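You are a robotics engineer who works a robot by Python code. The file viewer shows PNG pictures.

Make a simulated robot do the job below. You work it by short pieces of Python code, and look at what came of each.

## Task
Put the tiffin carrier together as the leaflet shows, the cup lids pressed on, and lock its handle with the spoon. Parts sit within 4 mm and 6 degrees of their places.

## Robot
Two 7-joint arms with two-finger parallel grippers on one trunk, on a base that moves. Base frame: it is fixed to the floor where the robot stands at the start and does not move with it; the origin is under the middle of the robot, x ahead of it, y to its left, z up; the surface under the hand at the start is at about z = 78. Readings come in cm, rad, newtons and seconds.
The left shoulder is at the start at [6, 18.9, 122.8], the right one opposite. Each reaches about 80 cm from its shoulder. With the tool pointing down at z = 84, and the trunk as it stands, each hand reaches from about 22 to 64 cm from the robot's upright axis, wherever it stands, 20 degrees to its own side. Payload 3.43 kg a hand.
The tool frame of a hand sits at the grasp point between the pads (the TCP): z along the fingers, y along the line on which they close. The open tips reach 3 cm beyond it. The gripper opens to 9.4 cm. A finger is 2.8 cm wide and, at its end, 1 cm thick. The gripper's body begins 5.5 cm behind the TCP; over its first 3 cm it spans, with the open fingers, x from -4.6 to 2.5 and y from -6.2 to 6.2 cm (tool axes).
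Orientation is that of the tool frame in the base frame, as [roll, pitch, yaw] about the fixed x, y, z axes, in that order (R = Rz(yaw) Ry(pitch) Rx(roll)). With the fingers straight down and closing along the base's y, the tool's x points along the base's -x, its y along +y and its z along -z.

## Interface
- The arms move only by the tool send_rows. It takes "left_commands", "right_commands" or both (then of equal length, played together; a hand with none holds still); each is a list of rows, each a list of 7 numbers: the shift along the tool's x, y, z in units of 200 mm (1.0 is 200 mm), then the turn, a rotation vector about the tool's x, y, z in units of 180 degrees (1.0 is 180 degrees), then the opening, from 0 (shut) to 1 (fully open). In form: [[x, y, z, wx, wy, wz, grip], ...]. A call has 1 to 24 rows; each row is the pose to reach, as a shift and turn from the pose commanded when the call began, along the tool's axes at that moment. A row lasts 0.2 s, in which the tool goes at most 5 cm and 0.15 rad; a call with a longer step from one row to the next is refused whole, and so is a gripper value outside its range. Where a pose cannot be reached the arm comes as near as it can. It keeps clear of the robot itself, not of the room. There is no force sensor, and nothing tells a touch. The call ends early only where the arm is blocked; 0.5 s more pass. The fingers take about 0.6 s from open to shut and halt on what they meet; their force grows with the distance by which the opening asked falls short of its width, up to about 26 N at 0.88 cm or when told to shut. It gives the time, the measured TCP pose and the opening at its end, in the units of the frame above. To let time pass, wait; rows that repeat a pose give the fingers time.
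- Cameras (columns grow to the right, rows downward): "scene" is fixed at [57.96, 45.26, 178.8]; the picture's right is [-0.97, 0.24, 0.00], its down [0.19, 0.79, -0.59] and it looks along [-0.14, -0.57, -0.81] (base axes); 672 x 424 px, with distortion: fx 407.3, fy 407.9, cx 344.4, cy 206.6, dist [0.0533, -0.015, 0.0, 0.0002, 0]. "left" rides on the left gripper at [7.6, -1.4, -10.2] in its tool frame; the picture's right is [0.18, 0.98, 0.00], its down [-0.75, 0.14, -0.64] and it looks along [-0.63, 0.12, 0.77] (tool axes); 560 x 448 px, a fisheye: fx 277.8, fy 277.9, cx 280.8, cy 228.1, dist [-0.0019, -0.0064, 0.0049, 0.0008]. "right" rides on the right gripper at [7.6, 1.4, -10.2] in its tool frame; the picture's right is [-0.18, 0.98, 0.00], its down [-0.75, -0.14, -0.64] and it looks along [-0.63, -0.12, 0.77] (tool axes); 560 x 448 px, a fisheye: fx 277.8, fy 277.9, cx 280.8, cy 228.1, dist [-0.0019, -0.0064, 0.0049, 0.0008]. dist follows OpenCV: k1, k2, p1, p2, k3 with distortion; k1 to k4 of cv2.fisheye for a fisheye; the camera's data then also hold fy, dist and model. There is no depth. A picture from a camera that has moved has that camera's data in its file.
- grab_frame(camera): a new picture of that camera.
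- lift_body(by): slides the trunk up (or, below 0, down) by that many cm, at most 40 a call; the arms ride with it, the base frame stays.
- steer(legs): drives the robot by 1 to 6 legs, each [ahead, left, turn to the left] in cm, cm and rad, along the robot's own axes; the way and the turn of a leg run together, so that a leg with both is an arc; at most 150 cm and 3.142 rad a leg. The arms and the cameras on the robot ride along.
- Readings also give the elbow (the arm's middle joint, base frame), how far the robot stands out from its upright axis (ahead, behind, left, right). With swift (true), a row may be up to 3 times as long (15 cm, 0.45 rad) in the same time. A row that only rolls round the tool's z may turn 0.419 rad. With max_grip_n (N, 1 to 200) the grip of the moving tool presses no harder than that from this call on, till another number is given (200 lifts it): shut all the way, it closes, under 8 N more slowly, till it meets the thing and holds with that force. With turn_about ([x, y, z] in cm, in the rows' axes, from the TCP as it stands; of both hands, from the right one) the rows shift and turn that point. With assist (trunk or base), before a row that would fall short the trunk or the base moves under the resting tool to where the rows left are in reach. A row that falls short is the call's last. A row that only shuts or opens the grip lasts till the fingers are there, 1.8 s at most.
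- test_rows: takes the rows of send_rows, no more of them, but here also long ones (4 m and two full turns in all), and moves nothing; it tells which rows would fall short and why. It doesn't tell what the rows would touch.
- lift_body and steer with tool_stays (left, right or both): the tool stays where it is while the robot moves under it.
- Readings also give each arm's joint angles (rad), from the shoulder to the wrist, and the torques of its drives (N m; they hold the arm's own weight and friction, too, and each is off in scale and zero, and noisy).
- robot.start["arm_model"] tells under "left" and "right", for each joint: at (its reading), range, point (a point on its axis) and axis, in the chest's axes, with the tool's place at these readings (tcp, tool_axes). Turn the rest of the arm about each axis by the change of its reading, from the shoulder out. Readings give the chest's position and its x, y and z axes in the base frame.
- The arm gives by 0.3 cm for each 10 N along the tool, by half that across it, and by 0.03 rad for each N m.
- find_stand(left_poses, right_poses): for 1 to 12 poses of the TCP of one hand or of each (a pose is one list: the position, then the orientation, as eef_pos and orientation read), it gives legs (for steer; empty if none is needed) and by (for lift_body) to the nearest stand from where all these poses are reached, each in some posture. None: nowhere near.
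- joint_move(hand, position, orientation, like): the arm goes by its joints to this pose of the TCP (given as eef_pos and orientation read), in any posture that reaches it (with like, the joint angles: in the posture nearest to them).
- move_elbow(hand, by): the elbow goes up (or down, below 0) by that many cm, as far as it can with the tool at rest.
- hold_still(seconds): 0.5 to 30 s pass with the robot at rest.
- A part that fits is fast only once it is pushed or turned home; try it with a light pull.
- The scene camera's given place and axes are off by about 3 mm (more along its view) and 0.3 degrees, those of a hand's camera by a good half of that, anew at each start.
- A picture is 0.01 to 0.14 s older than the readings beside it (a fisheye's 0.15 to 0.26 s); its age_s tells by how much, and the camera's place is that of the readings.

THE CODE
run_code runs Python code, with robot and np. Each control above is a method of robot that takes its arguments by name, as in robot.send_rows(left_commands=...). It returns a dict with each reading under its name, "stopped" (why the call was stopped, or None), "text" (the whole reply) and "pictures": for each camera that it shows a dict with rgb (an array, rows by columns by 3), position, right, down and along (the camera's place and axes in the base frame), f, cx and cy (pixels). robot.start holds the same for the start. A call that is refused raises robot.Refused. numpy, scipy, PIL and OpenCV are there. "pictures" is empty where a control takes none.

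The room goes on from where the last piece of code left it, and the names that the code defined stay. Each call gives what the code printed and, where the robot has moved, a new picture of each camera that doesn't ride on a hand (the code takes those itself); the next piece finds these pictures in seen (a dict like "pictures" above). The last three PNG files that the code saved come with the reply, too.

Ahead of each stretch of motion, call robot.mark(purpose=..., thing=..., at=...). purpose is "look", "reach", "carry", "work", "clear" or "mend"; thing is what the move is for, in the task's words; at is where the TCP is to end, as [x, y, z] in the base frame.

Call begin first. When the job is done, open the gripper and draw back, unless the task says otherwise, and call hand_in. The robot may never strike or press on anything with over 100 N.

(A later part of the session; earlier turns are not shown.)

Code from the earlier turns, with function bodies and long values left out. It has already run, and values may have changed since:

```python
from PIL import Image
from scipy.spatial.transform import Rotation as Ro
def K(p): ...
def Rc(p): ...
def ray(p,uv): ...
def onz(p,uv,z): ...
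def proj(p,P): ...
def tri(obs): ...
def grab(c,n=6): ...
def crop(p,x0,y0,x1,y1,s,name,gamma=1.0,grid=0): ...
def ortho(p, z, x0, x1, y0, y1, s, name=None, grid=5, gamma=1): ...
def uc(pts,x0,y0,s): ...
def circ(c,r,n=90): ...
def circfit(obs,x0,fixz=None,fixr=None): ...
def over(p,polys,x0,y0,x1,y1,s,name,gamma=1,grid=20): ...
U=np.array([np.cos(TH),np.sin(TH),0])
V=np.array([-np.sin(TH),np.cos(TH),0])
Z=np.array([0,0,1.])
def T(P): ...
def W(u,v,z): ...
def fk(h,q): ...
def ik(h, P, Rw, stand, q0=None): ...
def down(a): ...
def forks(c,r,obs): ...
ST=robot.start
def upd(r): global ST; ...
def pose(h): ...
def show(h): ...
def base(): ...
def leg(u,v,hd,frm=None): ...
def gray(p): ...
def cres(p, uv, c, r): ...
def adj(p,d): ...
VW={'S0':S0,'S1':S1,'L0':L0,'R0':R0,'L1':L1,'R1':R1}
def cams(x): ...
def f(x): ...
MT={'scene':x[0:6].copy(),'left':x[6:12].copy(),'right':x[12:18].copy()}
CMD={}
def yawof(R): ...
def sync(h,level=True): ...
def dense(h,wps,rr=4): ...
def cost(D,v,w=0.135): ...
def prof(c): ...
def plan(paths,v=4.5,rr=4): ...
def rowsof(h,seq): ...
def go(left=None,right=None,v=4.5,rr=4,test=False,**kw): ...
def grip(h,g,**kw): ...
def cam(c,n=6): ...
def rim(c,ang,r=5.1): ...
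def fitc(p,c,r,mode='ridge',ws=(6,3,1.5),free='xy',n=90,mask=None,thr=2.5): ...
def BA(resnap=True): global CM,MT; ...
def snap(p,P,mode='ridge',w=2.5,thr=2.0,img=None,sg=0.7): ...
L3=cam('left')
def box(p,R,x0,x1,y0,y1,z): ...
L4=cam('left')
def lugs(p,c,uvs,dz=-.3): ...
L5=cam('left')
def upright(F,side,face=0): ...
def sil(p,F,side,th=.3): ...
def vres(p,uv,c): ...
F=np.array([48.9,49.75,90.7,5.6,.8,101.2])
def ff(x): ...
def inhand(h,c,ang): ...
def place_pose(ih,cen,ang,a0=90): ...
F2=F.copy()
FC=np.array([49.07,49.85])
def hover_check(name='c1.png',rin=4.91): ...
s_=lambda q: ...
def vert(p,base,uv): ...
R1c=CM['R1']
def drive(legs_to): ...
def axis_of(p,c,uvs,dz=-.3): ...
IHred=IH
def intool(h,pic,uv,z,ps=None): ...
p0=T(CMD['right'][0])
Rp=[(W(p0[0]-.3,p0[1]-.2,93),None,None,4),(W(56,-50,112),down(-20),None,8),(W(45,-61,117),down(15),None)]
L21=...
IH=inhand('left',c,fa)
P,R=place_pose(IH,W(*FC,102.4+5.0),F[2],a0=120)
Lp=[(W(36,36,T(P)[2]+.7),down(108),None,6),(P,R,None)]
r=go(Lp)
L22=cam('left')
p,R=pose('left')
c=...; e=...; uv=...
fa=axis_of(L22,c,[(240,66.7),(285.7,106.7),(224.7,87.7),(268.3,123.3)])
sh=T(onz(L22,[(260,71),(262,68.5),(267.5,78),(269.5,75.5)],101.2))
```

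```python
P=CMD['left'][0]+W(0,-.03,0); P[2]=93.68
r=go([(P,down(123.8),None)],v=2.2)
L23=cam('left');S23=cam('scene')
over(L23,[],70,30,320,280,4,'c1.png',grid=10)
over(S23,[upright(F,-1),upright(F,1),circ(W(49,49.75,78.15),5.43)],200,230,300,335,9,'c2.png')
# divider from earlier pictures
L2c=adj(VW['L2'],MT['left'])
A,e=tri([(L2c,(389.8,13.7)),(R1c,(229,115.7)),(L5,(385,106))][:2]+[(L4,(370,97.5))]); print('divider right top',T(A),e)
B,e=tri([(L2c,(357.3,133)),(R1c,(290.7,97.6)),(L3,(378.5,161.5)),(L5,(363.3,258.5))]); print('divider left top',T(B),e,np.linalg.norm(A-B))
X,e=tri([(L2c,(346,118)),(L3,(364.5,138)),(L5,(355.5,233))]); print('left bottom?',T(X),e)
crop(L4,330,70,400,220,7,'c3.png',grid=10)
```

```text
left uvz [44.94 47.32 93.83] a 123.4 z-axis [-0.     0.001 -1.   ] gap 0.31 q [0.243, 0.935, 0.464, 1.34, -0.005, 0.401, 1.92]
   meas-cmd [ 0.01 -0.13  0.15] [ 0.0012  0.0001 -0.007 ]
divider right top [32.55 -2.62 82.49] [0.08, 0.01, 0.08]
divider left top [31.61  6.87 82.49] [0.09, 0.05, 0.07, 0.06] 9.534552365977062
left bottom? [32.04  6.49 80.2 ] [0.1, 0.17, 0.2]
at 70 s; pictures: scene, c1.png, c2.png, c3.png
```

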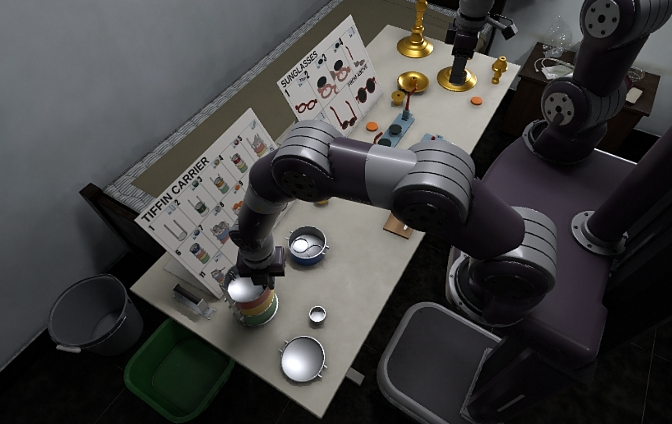

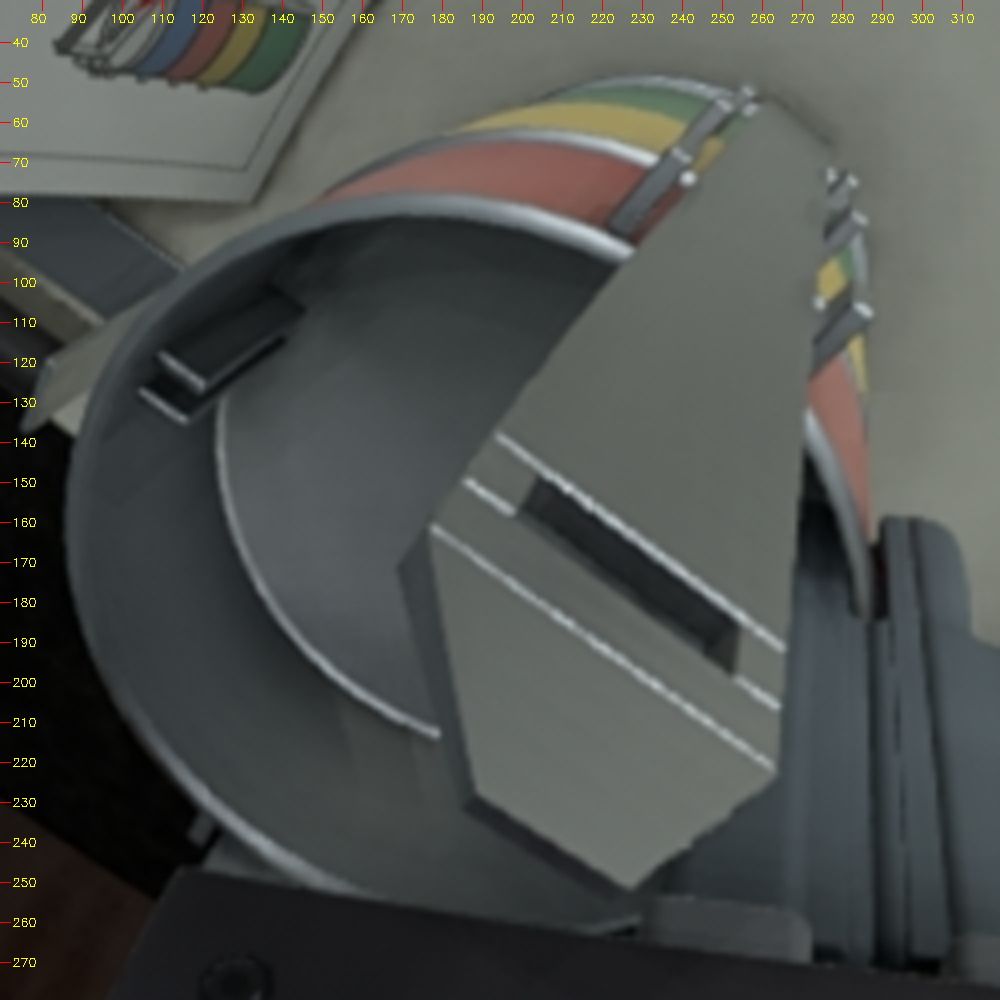

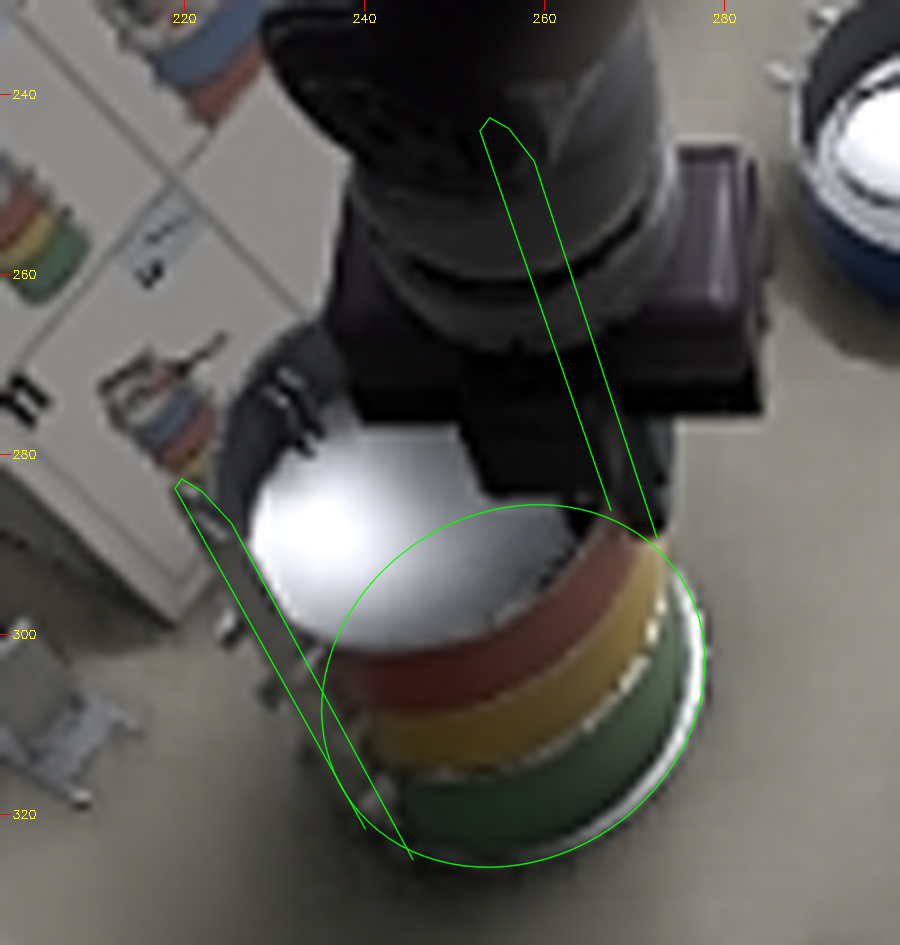

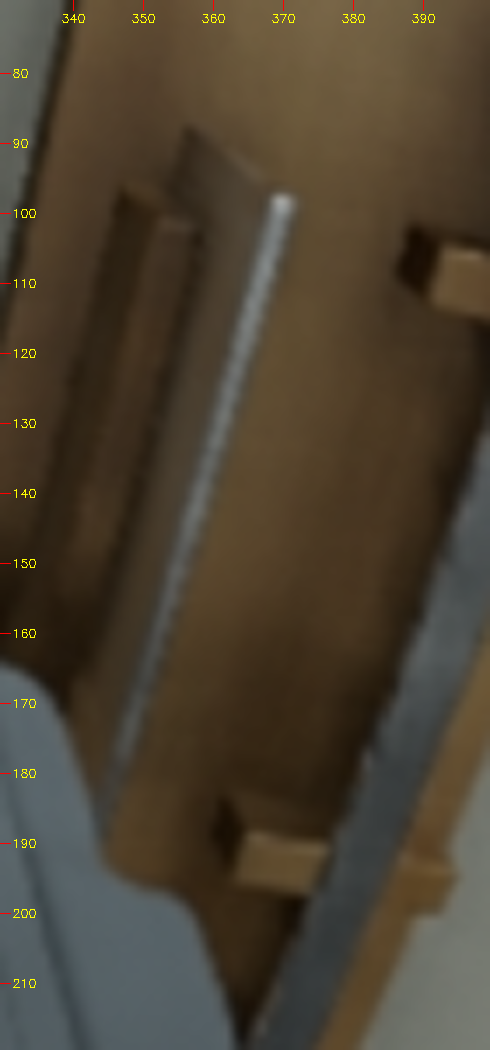

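```python
robot.mark(purpose='clear',thing='red tin',at=W(40,45,101).tolist())
grip('left',.22)
L24=cam('left')
over(L24,[],70,30,320,280,4,'c1.png',grid=10)
def onv(p,uv,v0):
    d=ray(p,uv); o=np.array(p['position']); return o+d*((v0-o@V)/(d@V))[:,None]
q=[(205,147.5),(254.5,185),(199,158.5),(253,198.5),(193.5,138),(265.5,191.5),(177,161),(263,222),(188.5,227),(227,251)]
print(T(L23['position']))
for v0 in (44.1,44.2,44.3): print(v0,T(onv(L23,q,v0))[:,[0,2]].tolist())
print('div bottom right',vert(L4,A,(356.5,88)),vert(L2c,A,(372.5,15.5)),vert(L5,A,(385,106)))
X,e=tri([(L4,(352.5,100.5)),(L2c,(370.5,22.3)),(L5,(381.5,124))]);print('rail top',T(X),e)
```

```text
left uvz [44.94 47.28 93.78] a 123.8 z-axis [-0.002  0.002 -1.   ] gap 2.0 q [0.239, 0.935, 0.466, 1.34, -0.005, 0.4, 1.932]
[ 50.1   41.91 103.95]
44.1 [[49.77, 99.7], [48.66, 99.69], [49.77, 100.12], [48.65, 100.11], [50.03, 99.68], [48.4, 99.63], [50.03, 100.55], [48.4, 100.52], [49.5, 101.56], [48.93, 101.55]]
44.2 [[49.76, 99.51], [48.6, 99.5], [49.75, 99.95], [48.58, 99.94], [50.03, 99.49], [48.32, 99.43], [50.03, 100.4], [48.32, 100.37], [49.47, 101.45], [48.87, 101.44]]
44.3 [[49.74, 99.32], [48.53, 99.3], [49.74, 99.77], [48.52, 99.76], [50.02, 99.29], [48.24, 99.23], [50.03, 100.24], [48.24, 100.21], [49.44, 101.34], [48.82, 101.33]]
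div bottom right 78.7 78.8 79.1
rail top [33.   -1.72 80.41] [0.08, 0.04, 0.04]
at 71 s; pictures: scene, c1.png
```

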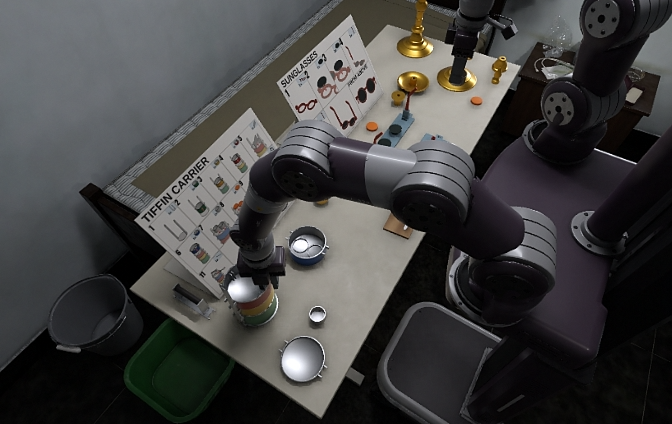

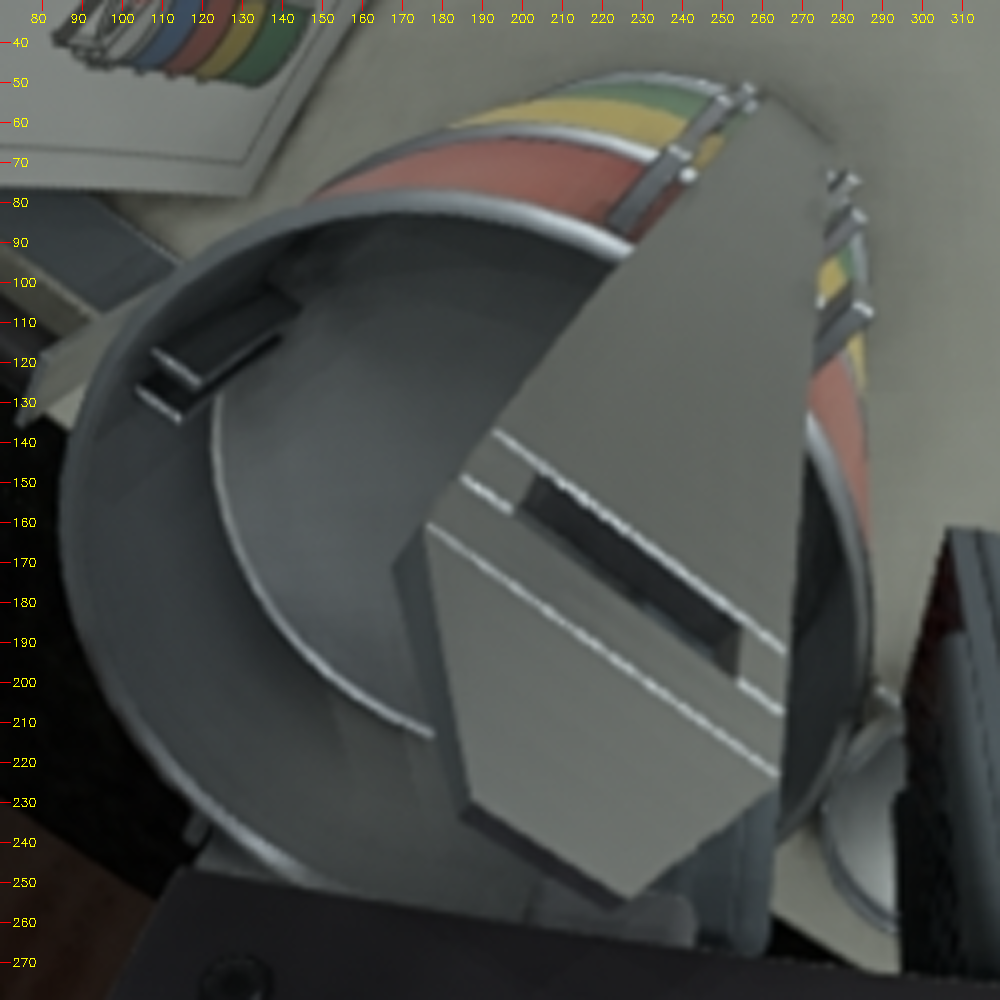

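```python
def tilt(a,t): return down(a)@Ro.from_euler('y',t,degrees=True).as_matrix()
stA=(-2.9,18.25,0,129.3)
dd=(B-A)/np.linalg.norm(B-A); Dc=(A+B)/2; Rd=tilt(95.66,25)
tipP=Dc+dd*.5-Z*1.15; Pg=tipP-Rd[:,2]*3
print(ik('left',Pg,Rd,stA,ST['left_joint angles']))
Rpl=tilt(180.8,25)
for z in (91.5,98): print(ik('left',W(48.55,49.9,z)-Rpl[:,2]*3,Rpl,stA,[.25,.9,.45,1.3,0,.1,2.7]))
Lp=[(CMD['left'][0]+Z*5.5,None,None,2.5),(W(38,38,100),down(115),None,6),(W(32,10,92),Rd,None,5),(Pg+Z*3.6,Rd,None)]
go(Lp,test=True)
robot.mark(purpose='reach',thing='divider',at=Pg.tolist())
r=go(Lp)
L25=cam('left');S25=cam('scene')
dv=[A,B,B-Z*3.5,A-Z*3.5,A]
over(L25,[dv],180,80,400,300,5,'c1.png',grid=10)
over(S25,[upright(F,-1),upright(F,1),circ(W(F[0],F[1],93.45),4.91)],200,230,300,335,9,'c2.png')
```

```text
(array([-0.72,  1.23,  0.49,  1.28,  2.12,  0.35,  0.29]), 0.0)
(array([ 0.29,  1.26, -0.22,  1.98, -0.11, -0.32,  2.97]), 2.59)
(array([ 0.28,  1.07, -0.22,  2.08, -0.09, -0.22,  2.97]), 2.85)
13 every row is in reach
left uvz [31.81  3.92 87.44] a 95.47 z-axis [ 0.043 -0.417 -0.908] gap 2.0 q [-0.724, 0.784, 1.279, 0.693, 1.386, 0.291, 1.063]
   meas-cmd [-0.1   0.04 -0.22] [ 0.0036 -0.0029 -0.0034]
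at 75 s; pictures: scene, c1.png, c2.png
```

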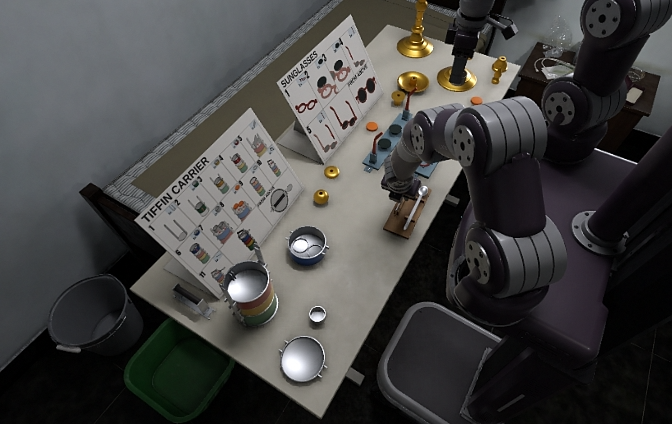

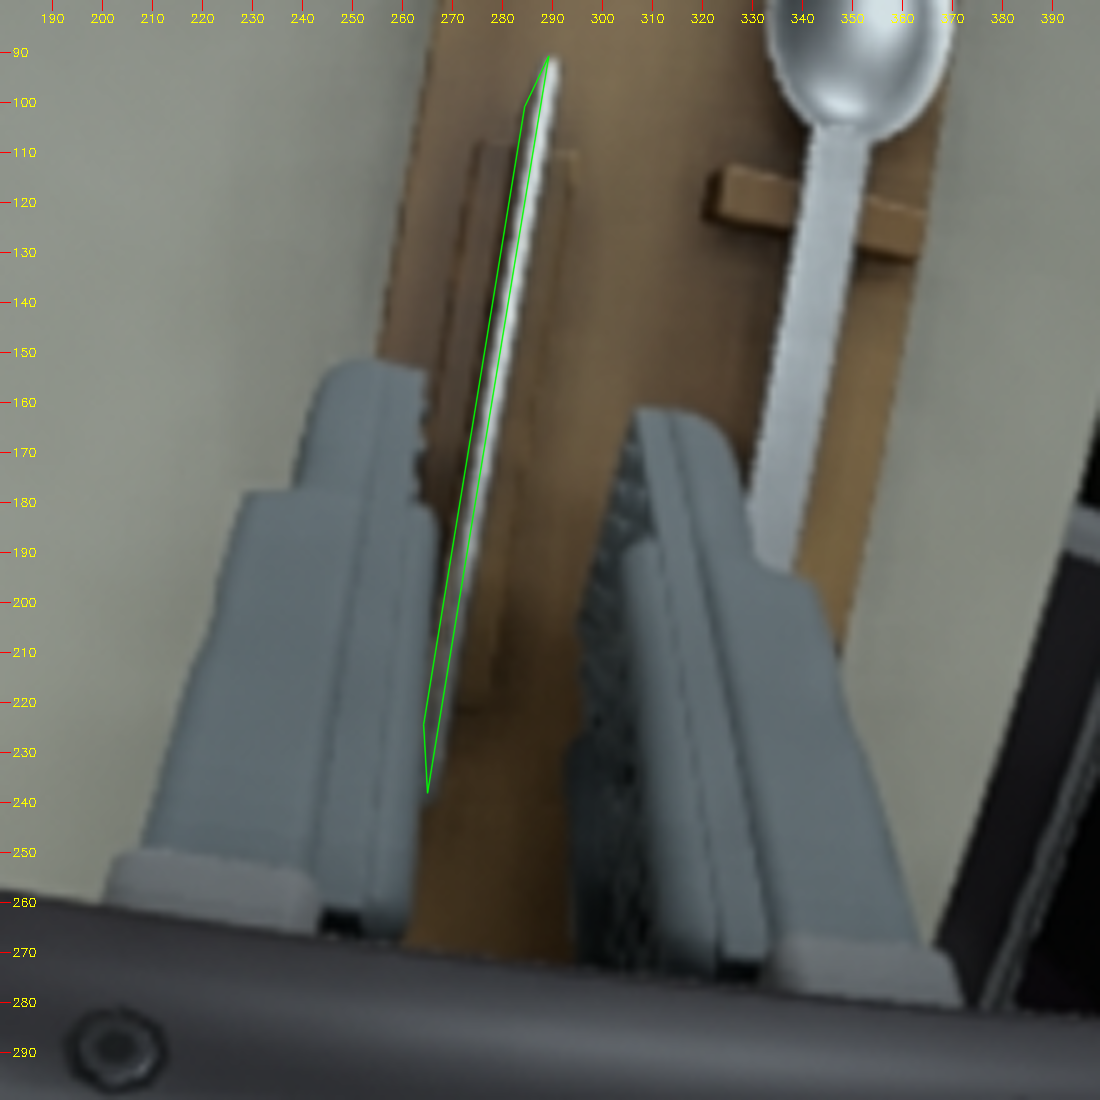

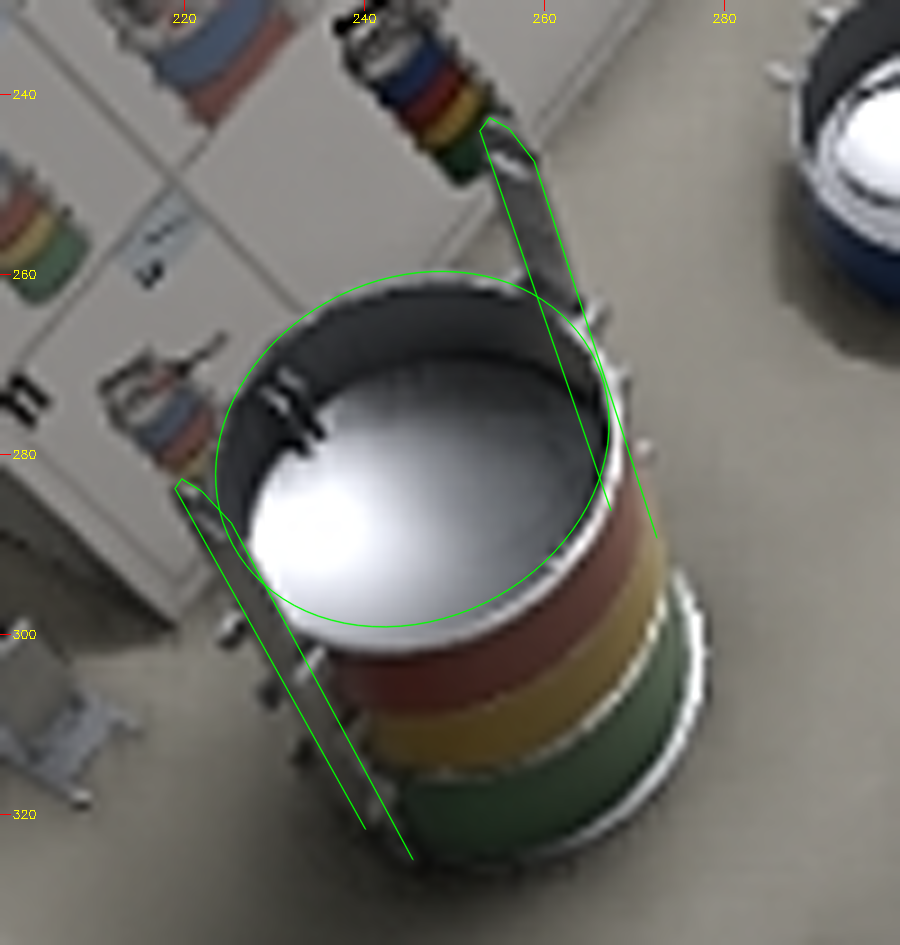

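```python
for z in (91.5,98):
  for q0 in ([.25,.9,1.0,.5,1.,.3,1.8],[.25,.8,.9,.7,.3,.3,2.5],[.25,.9,.45,1.3,2,.1,.8]):
    print(z,ik('left',W(48.55,49.9,z)-Rpl[:,2]*3,Rpl,stA,q0))
def tiptcp(tip,R): return tip-R[:,2]*3
Lp=[(Pg,Rd,None,0),(Pg+Z*9,Rd,None,4),(W(38,30,107),tilt(140,25),None,8),(tiptcp(W(48.55,49.9,105),Rpl),Rpl,None,2),(tiptcp(W(48.55,49.9,91.5),Rpl),Rpl,None)]
go(Lp,test=True)
```

```text
91.5 (array([0.33, 0.62, 1.12, 0.95, 1.08, 0.14, 1.77]), 1.25)
91.5 (array([0.34, 0.46, 1.6 , 0.48, 0.68, 0.22, 2.17]), 0.34)
91.5 (array([0.34, 1.02, 0.27, 1.68, 2.62, 0.27, 0.21]), 0.0)
98 (array([0.34, 0.41, 1.07, 1.18, 1.03, 0.15, 1.82]), 0.38)
98 (array([0.34, 0.22, 1.62, 0.58, 0.4 , 0.34, 2.47]), 0.49)
98 (array([0.34, 0.67, 0.57, 1.58, 2.16, 0.16, 0.68]), 0.0)
19 every row is in reach
at 75 s; pictures: scene
```

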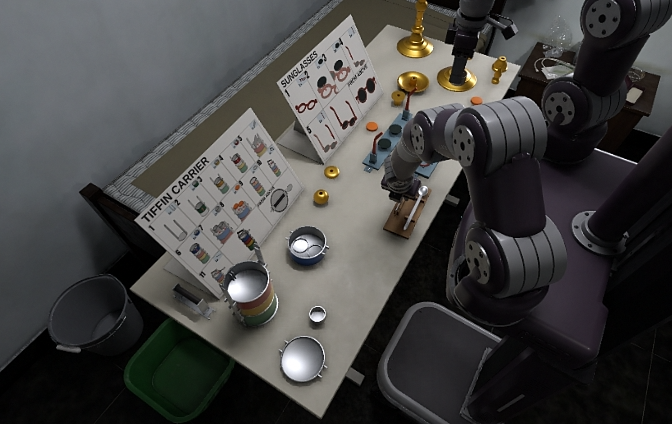

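```python
sync('left',False)
r=go([(Pg+U*-.03,Rd,None)],v=2)
if not r['stopped']: grip('left',0)
L26=cam('left'); ps26=pose('left')
over(L26,[dv],220,80,360,300,5,'c1.png',grid=10)
```

```text
left uvz [32.    3.9  84.15] a 95.57 z-axis [ 0.036 -0.422 -0.906] gap 2.0 q [-0.717, 0.942, 1.23, 0.592, 1.401, 0.302, 1.047]
   meas-cmd [0.12 0.02 0.09] [-0.0013  0.0059 -0.0017]
left uvz [31.99  3.85 84.17] a 95.5 z-axis [ 0.037 -0.428 -0.903] gap 0.14 q [-0.719, 0.939, 1.246, 0.574, 1.414, 0.304, 1.035]
at 76 s; pictures: scene, c1.png
```

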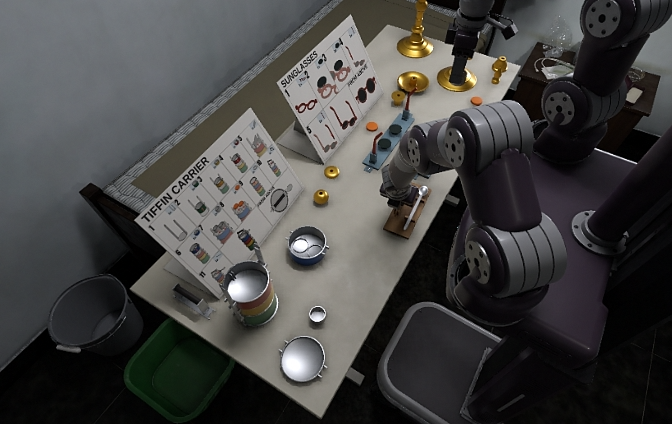

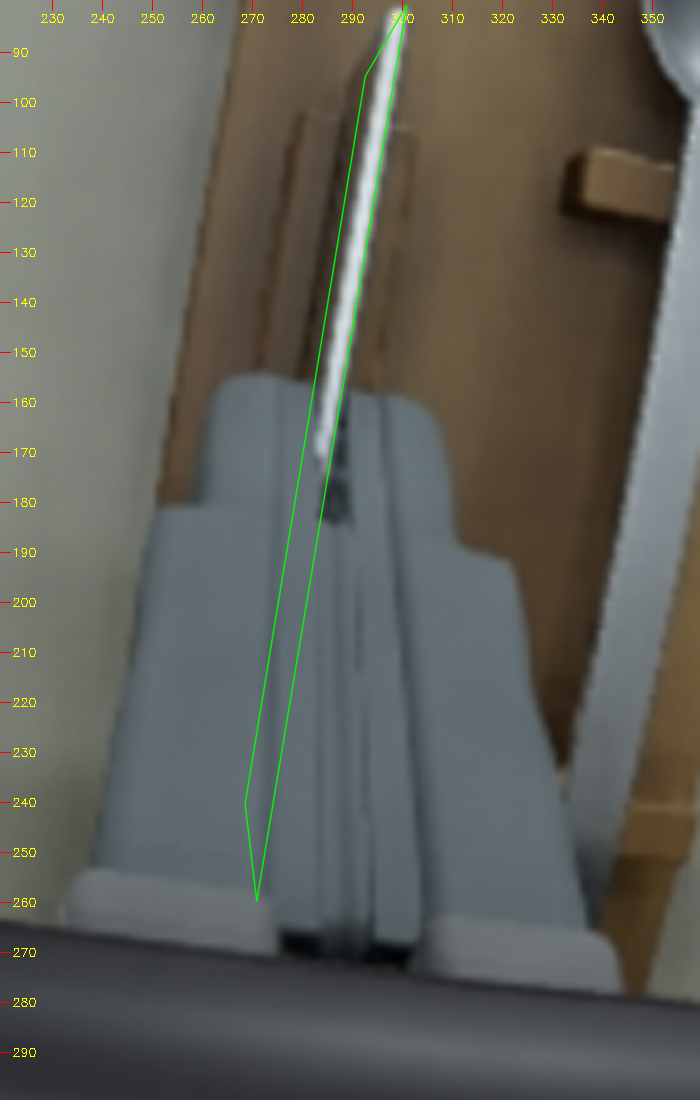

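```python
robot.mark(purpose='carry',thing='divider',at=tiptcp(W(48.55,49.9,91.5),Rpl).tolist())
r=go([(CMD['left'][0]+Z*5,None,None)],v=2.5)
L27=cam('left');S27=cam('scene')
p,R=pose('left'); DV=[ps26[1].T@(q-ps26[0]) for q in dv]; print(np.round(DV,2))
a=crop(L26,260,65,330,190,8,'c1.png',grid=10);b=crop(L27,260,65,330,190,8,'c1.png',grid=10)
Image.fromarray(np.hstack([a,b])).save('c1.png')
over(S27,[[p+R@q for q in DV]],370,170,440,240,12,'c2.png',gamma=.7)
```

```text
left uvz [31.9   3.61 89.14] a 95.57 z-axis [ 0.04  -0.426 -0.904] gap 0.14 q [-0.719, 0.716, 1.279, 0.75, 1.377, 0.305, 1.075]
   meas-cmd [ 0.02 -0.27  0.08] [-0.0058  0.0009 -0.0015]
[[ 5.15  0.06  4.31]
 [-3.46  0.08  0.21]
 [-4.97  0.07  3.37]
 [ 3.64  0.04  7.47]
 [ 5.15  0.06  4.31]]
at 77 s; pictures: scene, c1.png, c2.png
```

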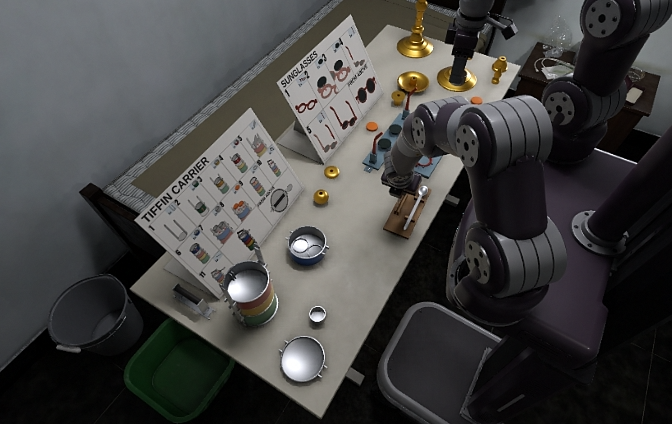

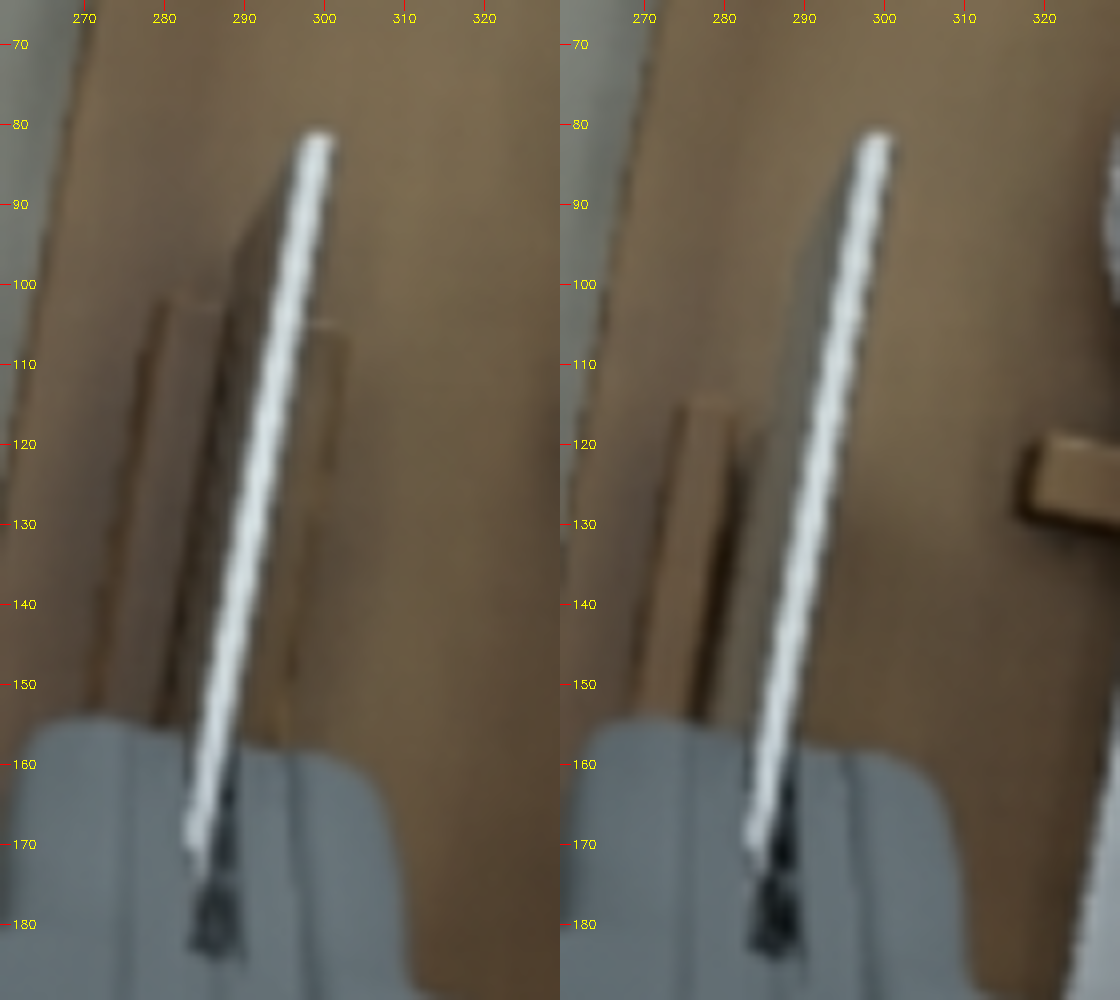

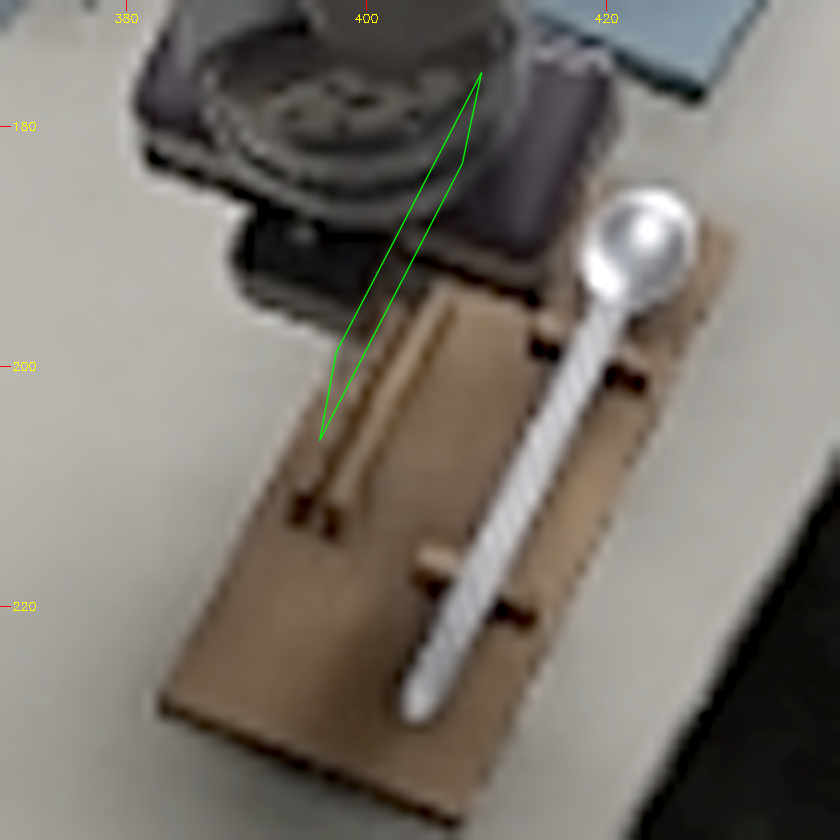

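```python
Dt=(DV[0]+DV[1])/2; Dt[1]=0
ddt=DV[0]-DV[1]; ddt[1]=0; ddt/=np.linalg.norm(ddt); tl=np.degrees(np.arctan2(ddt[2],ddt[0])); print(tl)
def dpose(c,a): R=tilt(a,tl); return W(*c)-R@Dt,R
sync('left',False)
Lp=[(*dpose((34,22,99),130),None,8),(*dpose((39,47.5,100),178),None,6),(*dpose((49.03,49.9,98.2),180.8),None)]
go(Lp,test=True)
r=go(Lp)
L28=cam('left');S28=cam('scene')
p,R=pose('left')
c,r_,uv,e=fitc(L28,W(49.03,49.9,93.4),4.91,'up',ws=(6,4,2,1.5),free='xyz',n=180,thr=2,mask=lambda uv:(uv[:,1]<190)); print('red',T(c),len(uv),e)
over(L28,[circ(c,4.91)],180,50,400,280,5,'c1.png',grid=10,gamma=.8)
over(S28,[[p+R@q for q in DV]],200,230,300,335,9,'c2.png')
```

```text
25.46620821616854
15 every row is in reach
left uvz [47.46 50.08 99.87] a -178.92 z-axis [ 0.429  0.008 -0.903] gap 0.14 q [0.351, 0.571, 0.892, 1.321, 2.009, 0.155, 0.831]
   meas-cmd [ 0.16  0.2  -0.01] [-0.0005  0.0005  0.0049]
red [48.85 50.26 93.51] 99 0.1
at 81 s; pictures: scene, c1.png, c2.png
```

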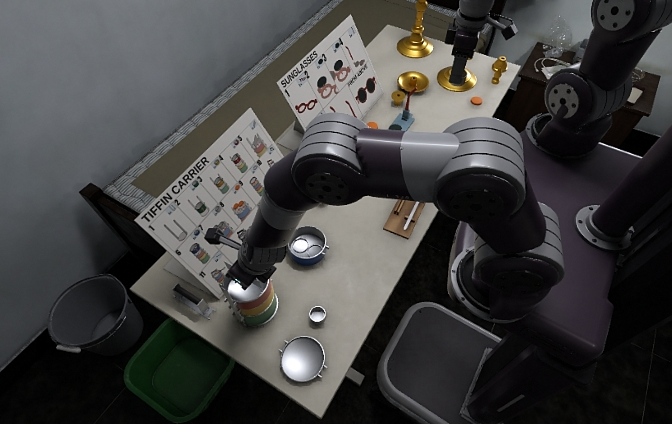

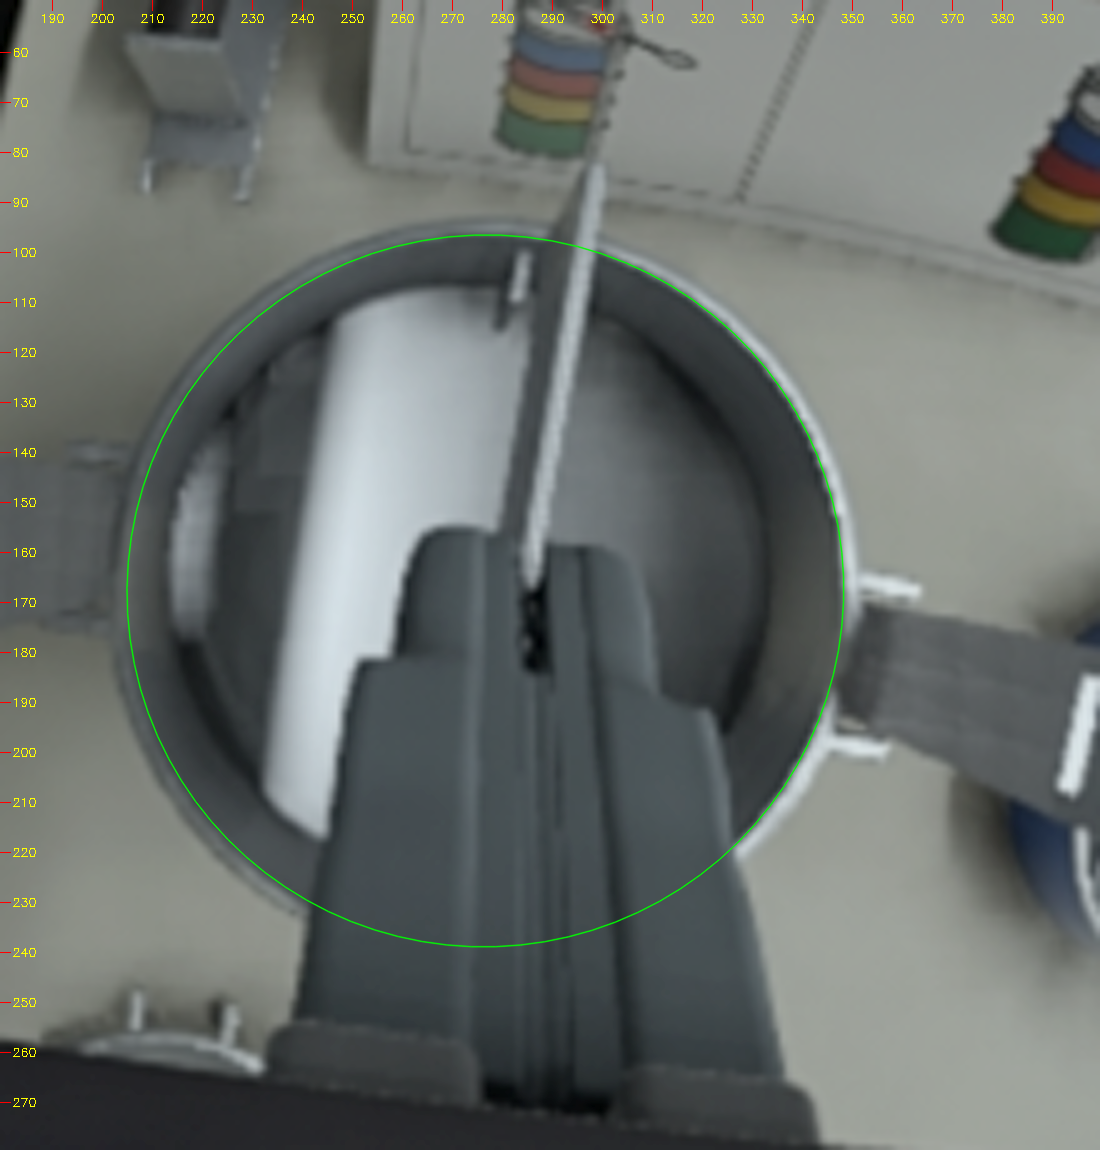

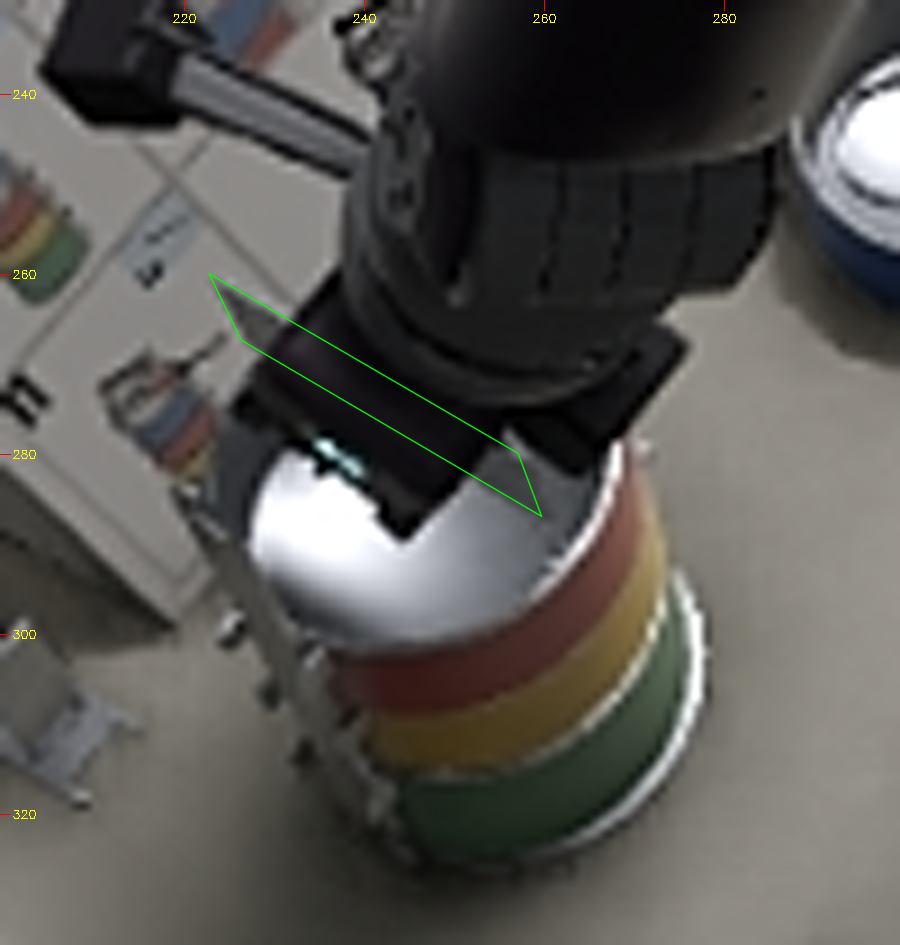

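```python
a=crop(L27,265,70,320,190,9,'c1.png',grid=5);b=crop(L28,265,70,320,190,9,'c1.png',grid=5,gamma=.8)
Image.fromarray(np.hstack([a,b])).save('c1.png')
cR=c.copy()
print('rib top',T(onz(L28,[(284.4,100.3),(282.8,109.7)],cR[2]-1.0)-cR))
for z in(-4,-4.15,-4.3):print('rib bottom',T(onz(L28,[(279.3,115.3)],cR[2]+z)-cR))
lg=T(onz(L28,[(193.5,139.7),(191,173.8),(363,167.5),(357,199.8)],cR[2]-.3)-cR); print(lg); d=(lg[0]+lg[1])-(lg[2]+lg[3]); print('fork axis',np.degrees(np.arctan2(d[1],d[0])))
Dw=[p+R@q for q in DV]; print('model',T(np.array(Dw[:4])-cR))
zt=Dw[0][2]
e=T(onz(L28,[(298.7,82.3),(293.6,115),(286.2,160)],zt)-cR); print('top edge',e); d=e[0]-e[2]; print(np.degrees(np.arctan2(d[1],d[0])))
print('bottom corner',T(onz(L28,[(288.7,97)],zt-3.5)-cR), 'cam',T(L28['position']-cR))
```

```text
rib top [[ 4.87  0.36 -1.  ]
 [ 4.16  0.35 -1.  ]]
rib bottom [ 4.19  0.38 -4.  ]
rib bottom [ 4.21  0.37 -4.15]
rib bottom [ 4.24  0.37 -4.3 ]
[[ 1.05  6.02 -0.3 ]
 [-1.31  5.83 -0.3 ]
 [ 1.28 -6.   -0.3 ]
 [-1.11 -6.08 -0.3 ]]
fork axis 91.02944145519407
model [[ 5.1  -0.12  4.68]
 [-4.43 -0.32  4.68]
 [-4.43 -0.31  1.18]
 [ 5.1  -0.11  1.18]]
top edge [[4.74 0.13 4.68]
 [2.97 0.07 4.68]
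 [0.65 0.01 4.68]]
1.6805676503137015
bottom corner [4.66 0.25 1.18] cam [ 0.6   1.39 18.66]
at 81 s; pictures: c1.png
```

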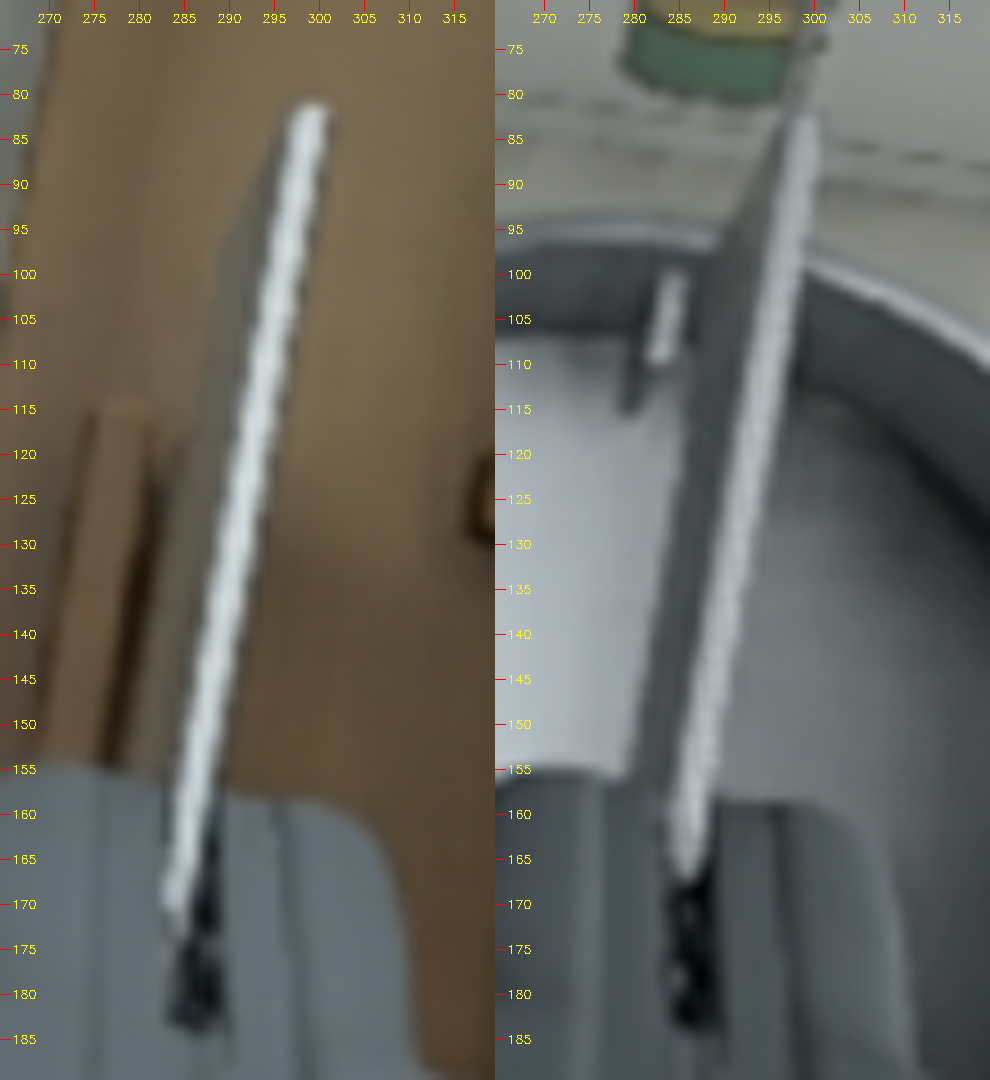

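```python
Rz=lambda d:Ro.from_euler('z',d,degrees=True).as_matrix()
r=go([(CMD['left'][0]+W(0,-.02,-1.8),Rz(-.25)@CMD['left'][1],None)],v=1.2)
def divcheck(dz):
    Lx=cam('left',8); p,R=pose('left')
    c,r_,uv,e=fitc(Lx,cR,4.91,'up',ws=(6,4,2,1.5),free='xyz',n=180,thr=2,mask=lambda uv:(uv[:,1]<190)); print('red',T(c),len(uv),e,'cam',T(Lx['position']-c))
    zt=Lx['position'][2]-13.98
    e=T(onz(Lx,[(298.7,82.3),(293.6,115),(286.2,160)],zt)-c); print('top edge',e.tolist())
    a=crop(Lx,265,70,320,190,9,'c1.png',grid=5,gamma=.8); over(Lx,[circ(c,4.91)],170,50,400,280,5,'c2.png',grid=10,gamma=.8)
    return Lx,c
L29,c=divcheck(0)
```

```text
left uvz [47.27 49.96 98.05] a -179.41 z-axis [ 0.427  0.005 -0.904] gap 0.14 q [0.353, 0.595, 0.951, 1.244, 2.032, 0.161, 0.798]
   meas-cmd [-0.03  0.11 -0.03] [0.0005 0.0035 0.0008]
red [48.76 50.33 94.09] 77 0.24 cam [ 0.67  1.18 16.48]
top edge [[4.77, -0.12, 2.5], [3.01, -0.17, 2.5], [0.68, -0.21, 2.5]]
at 82 s; pictures: scene, c1.png, c2.png
```

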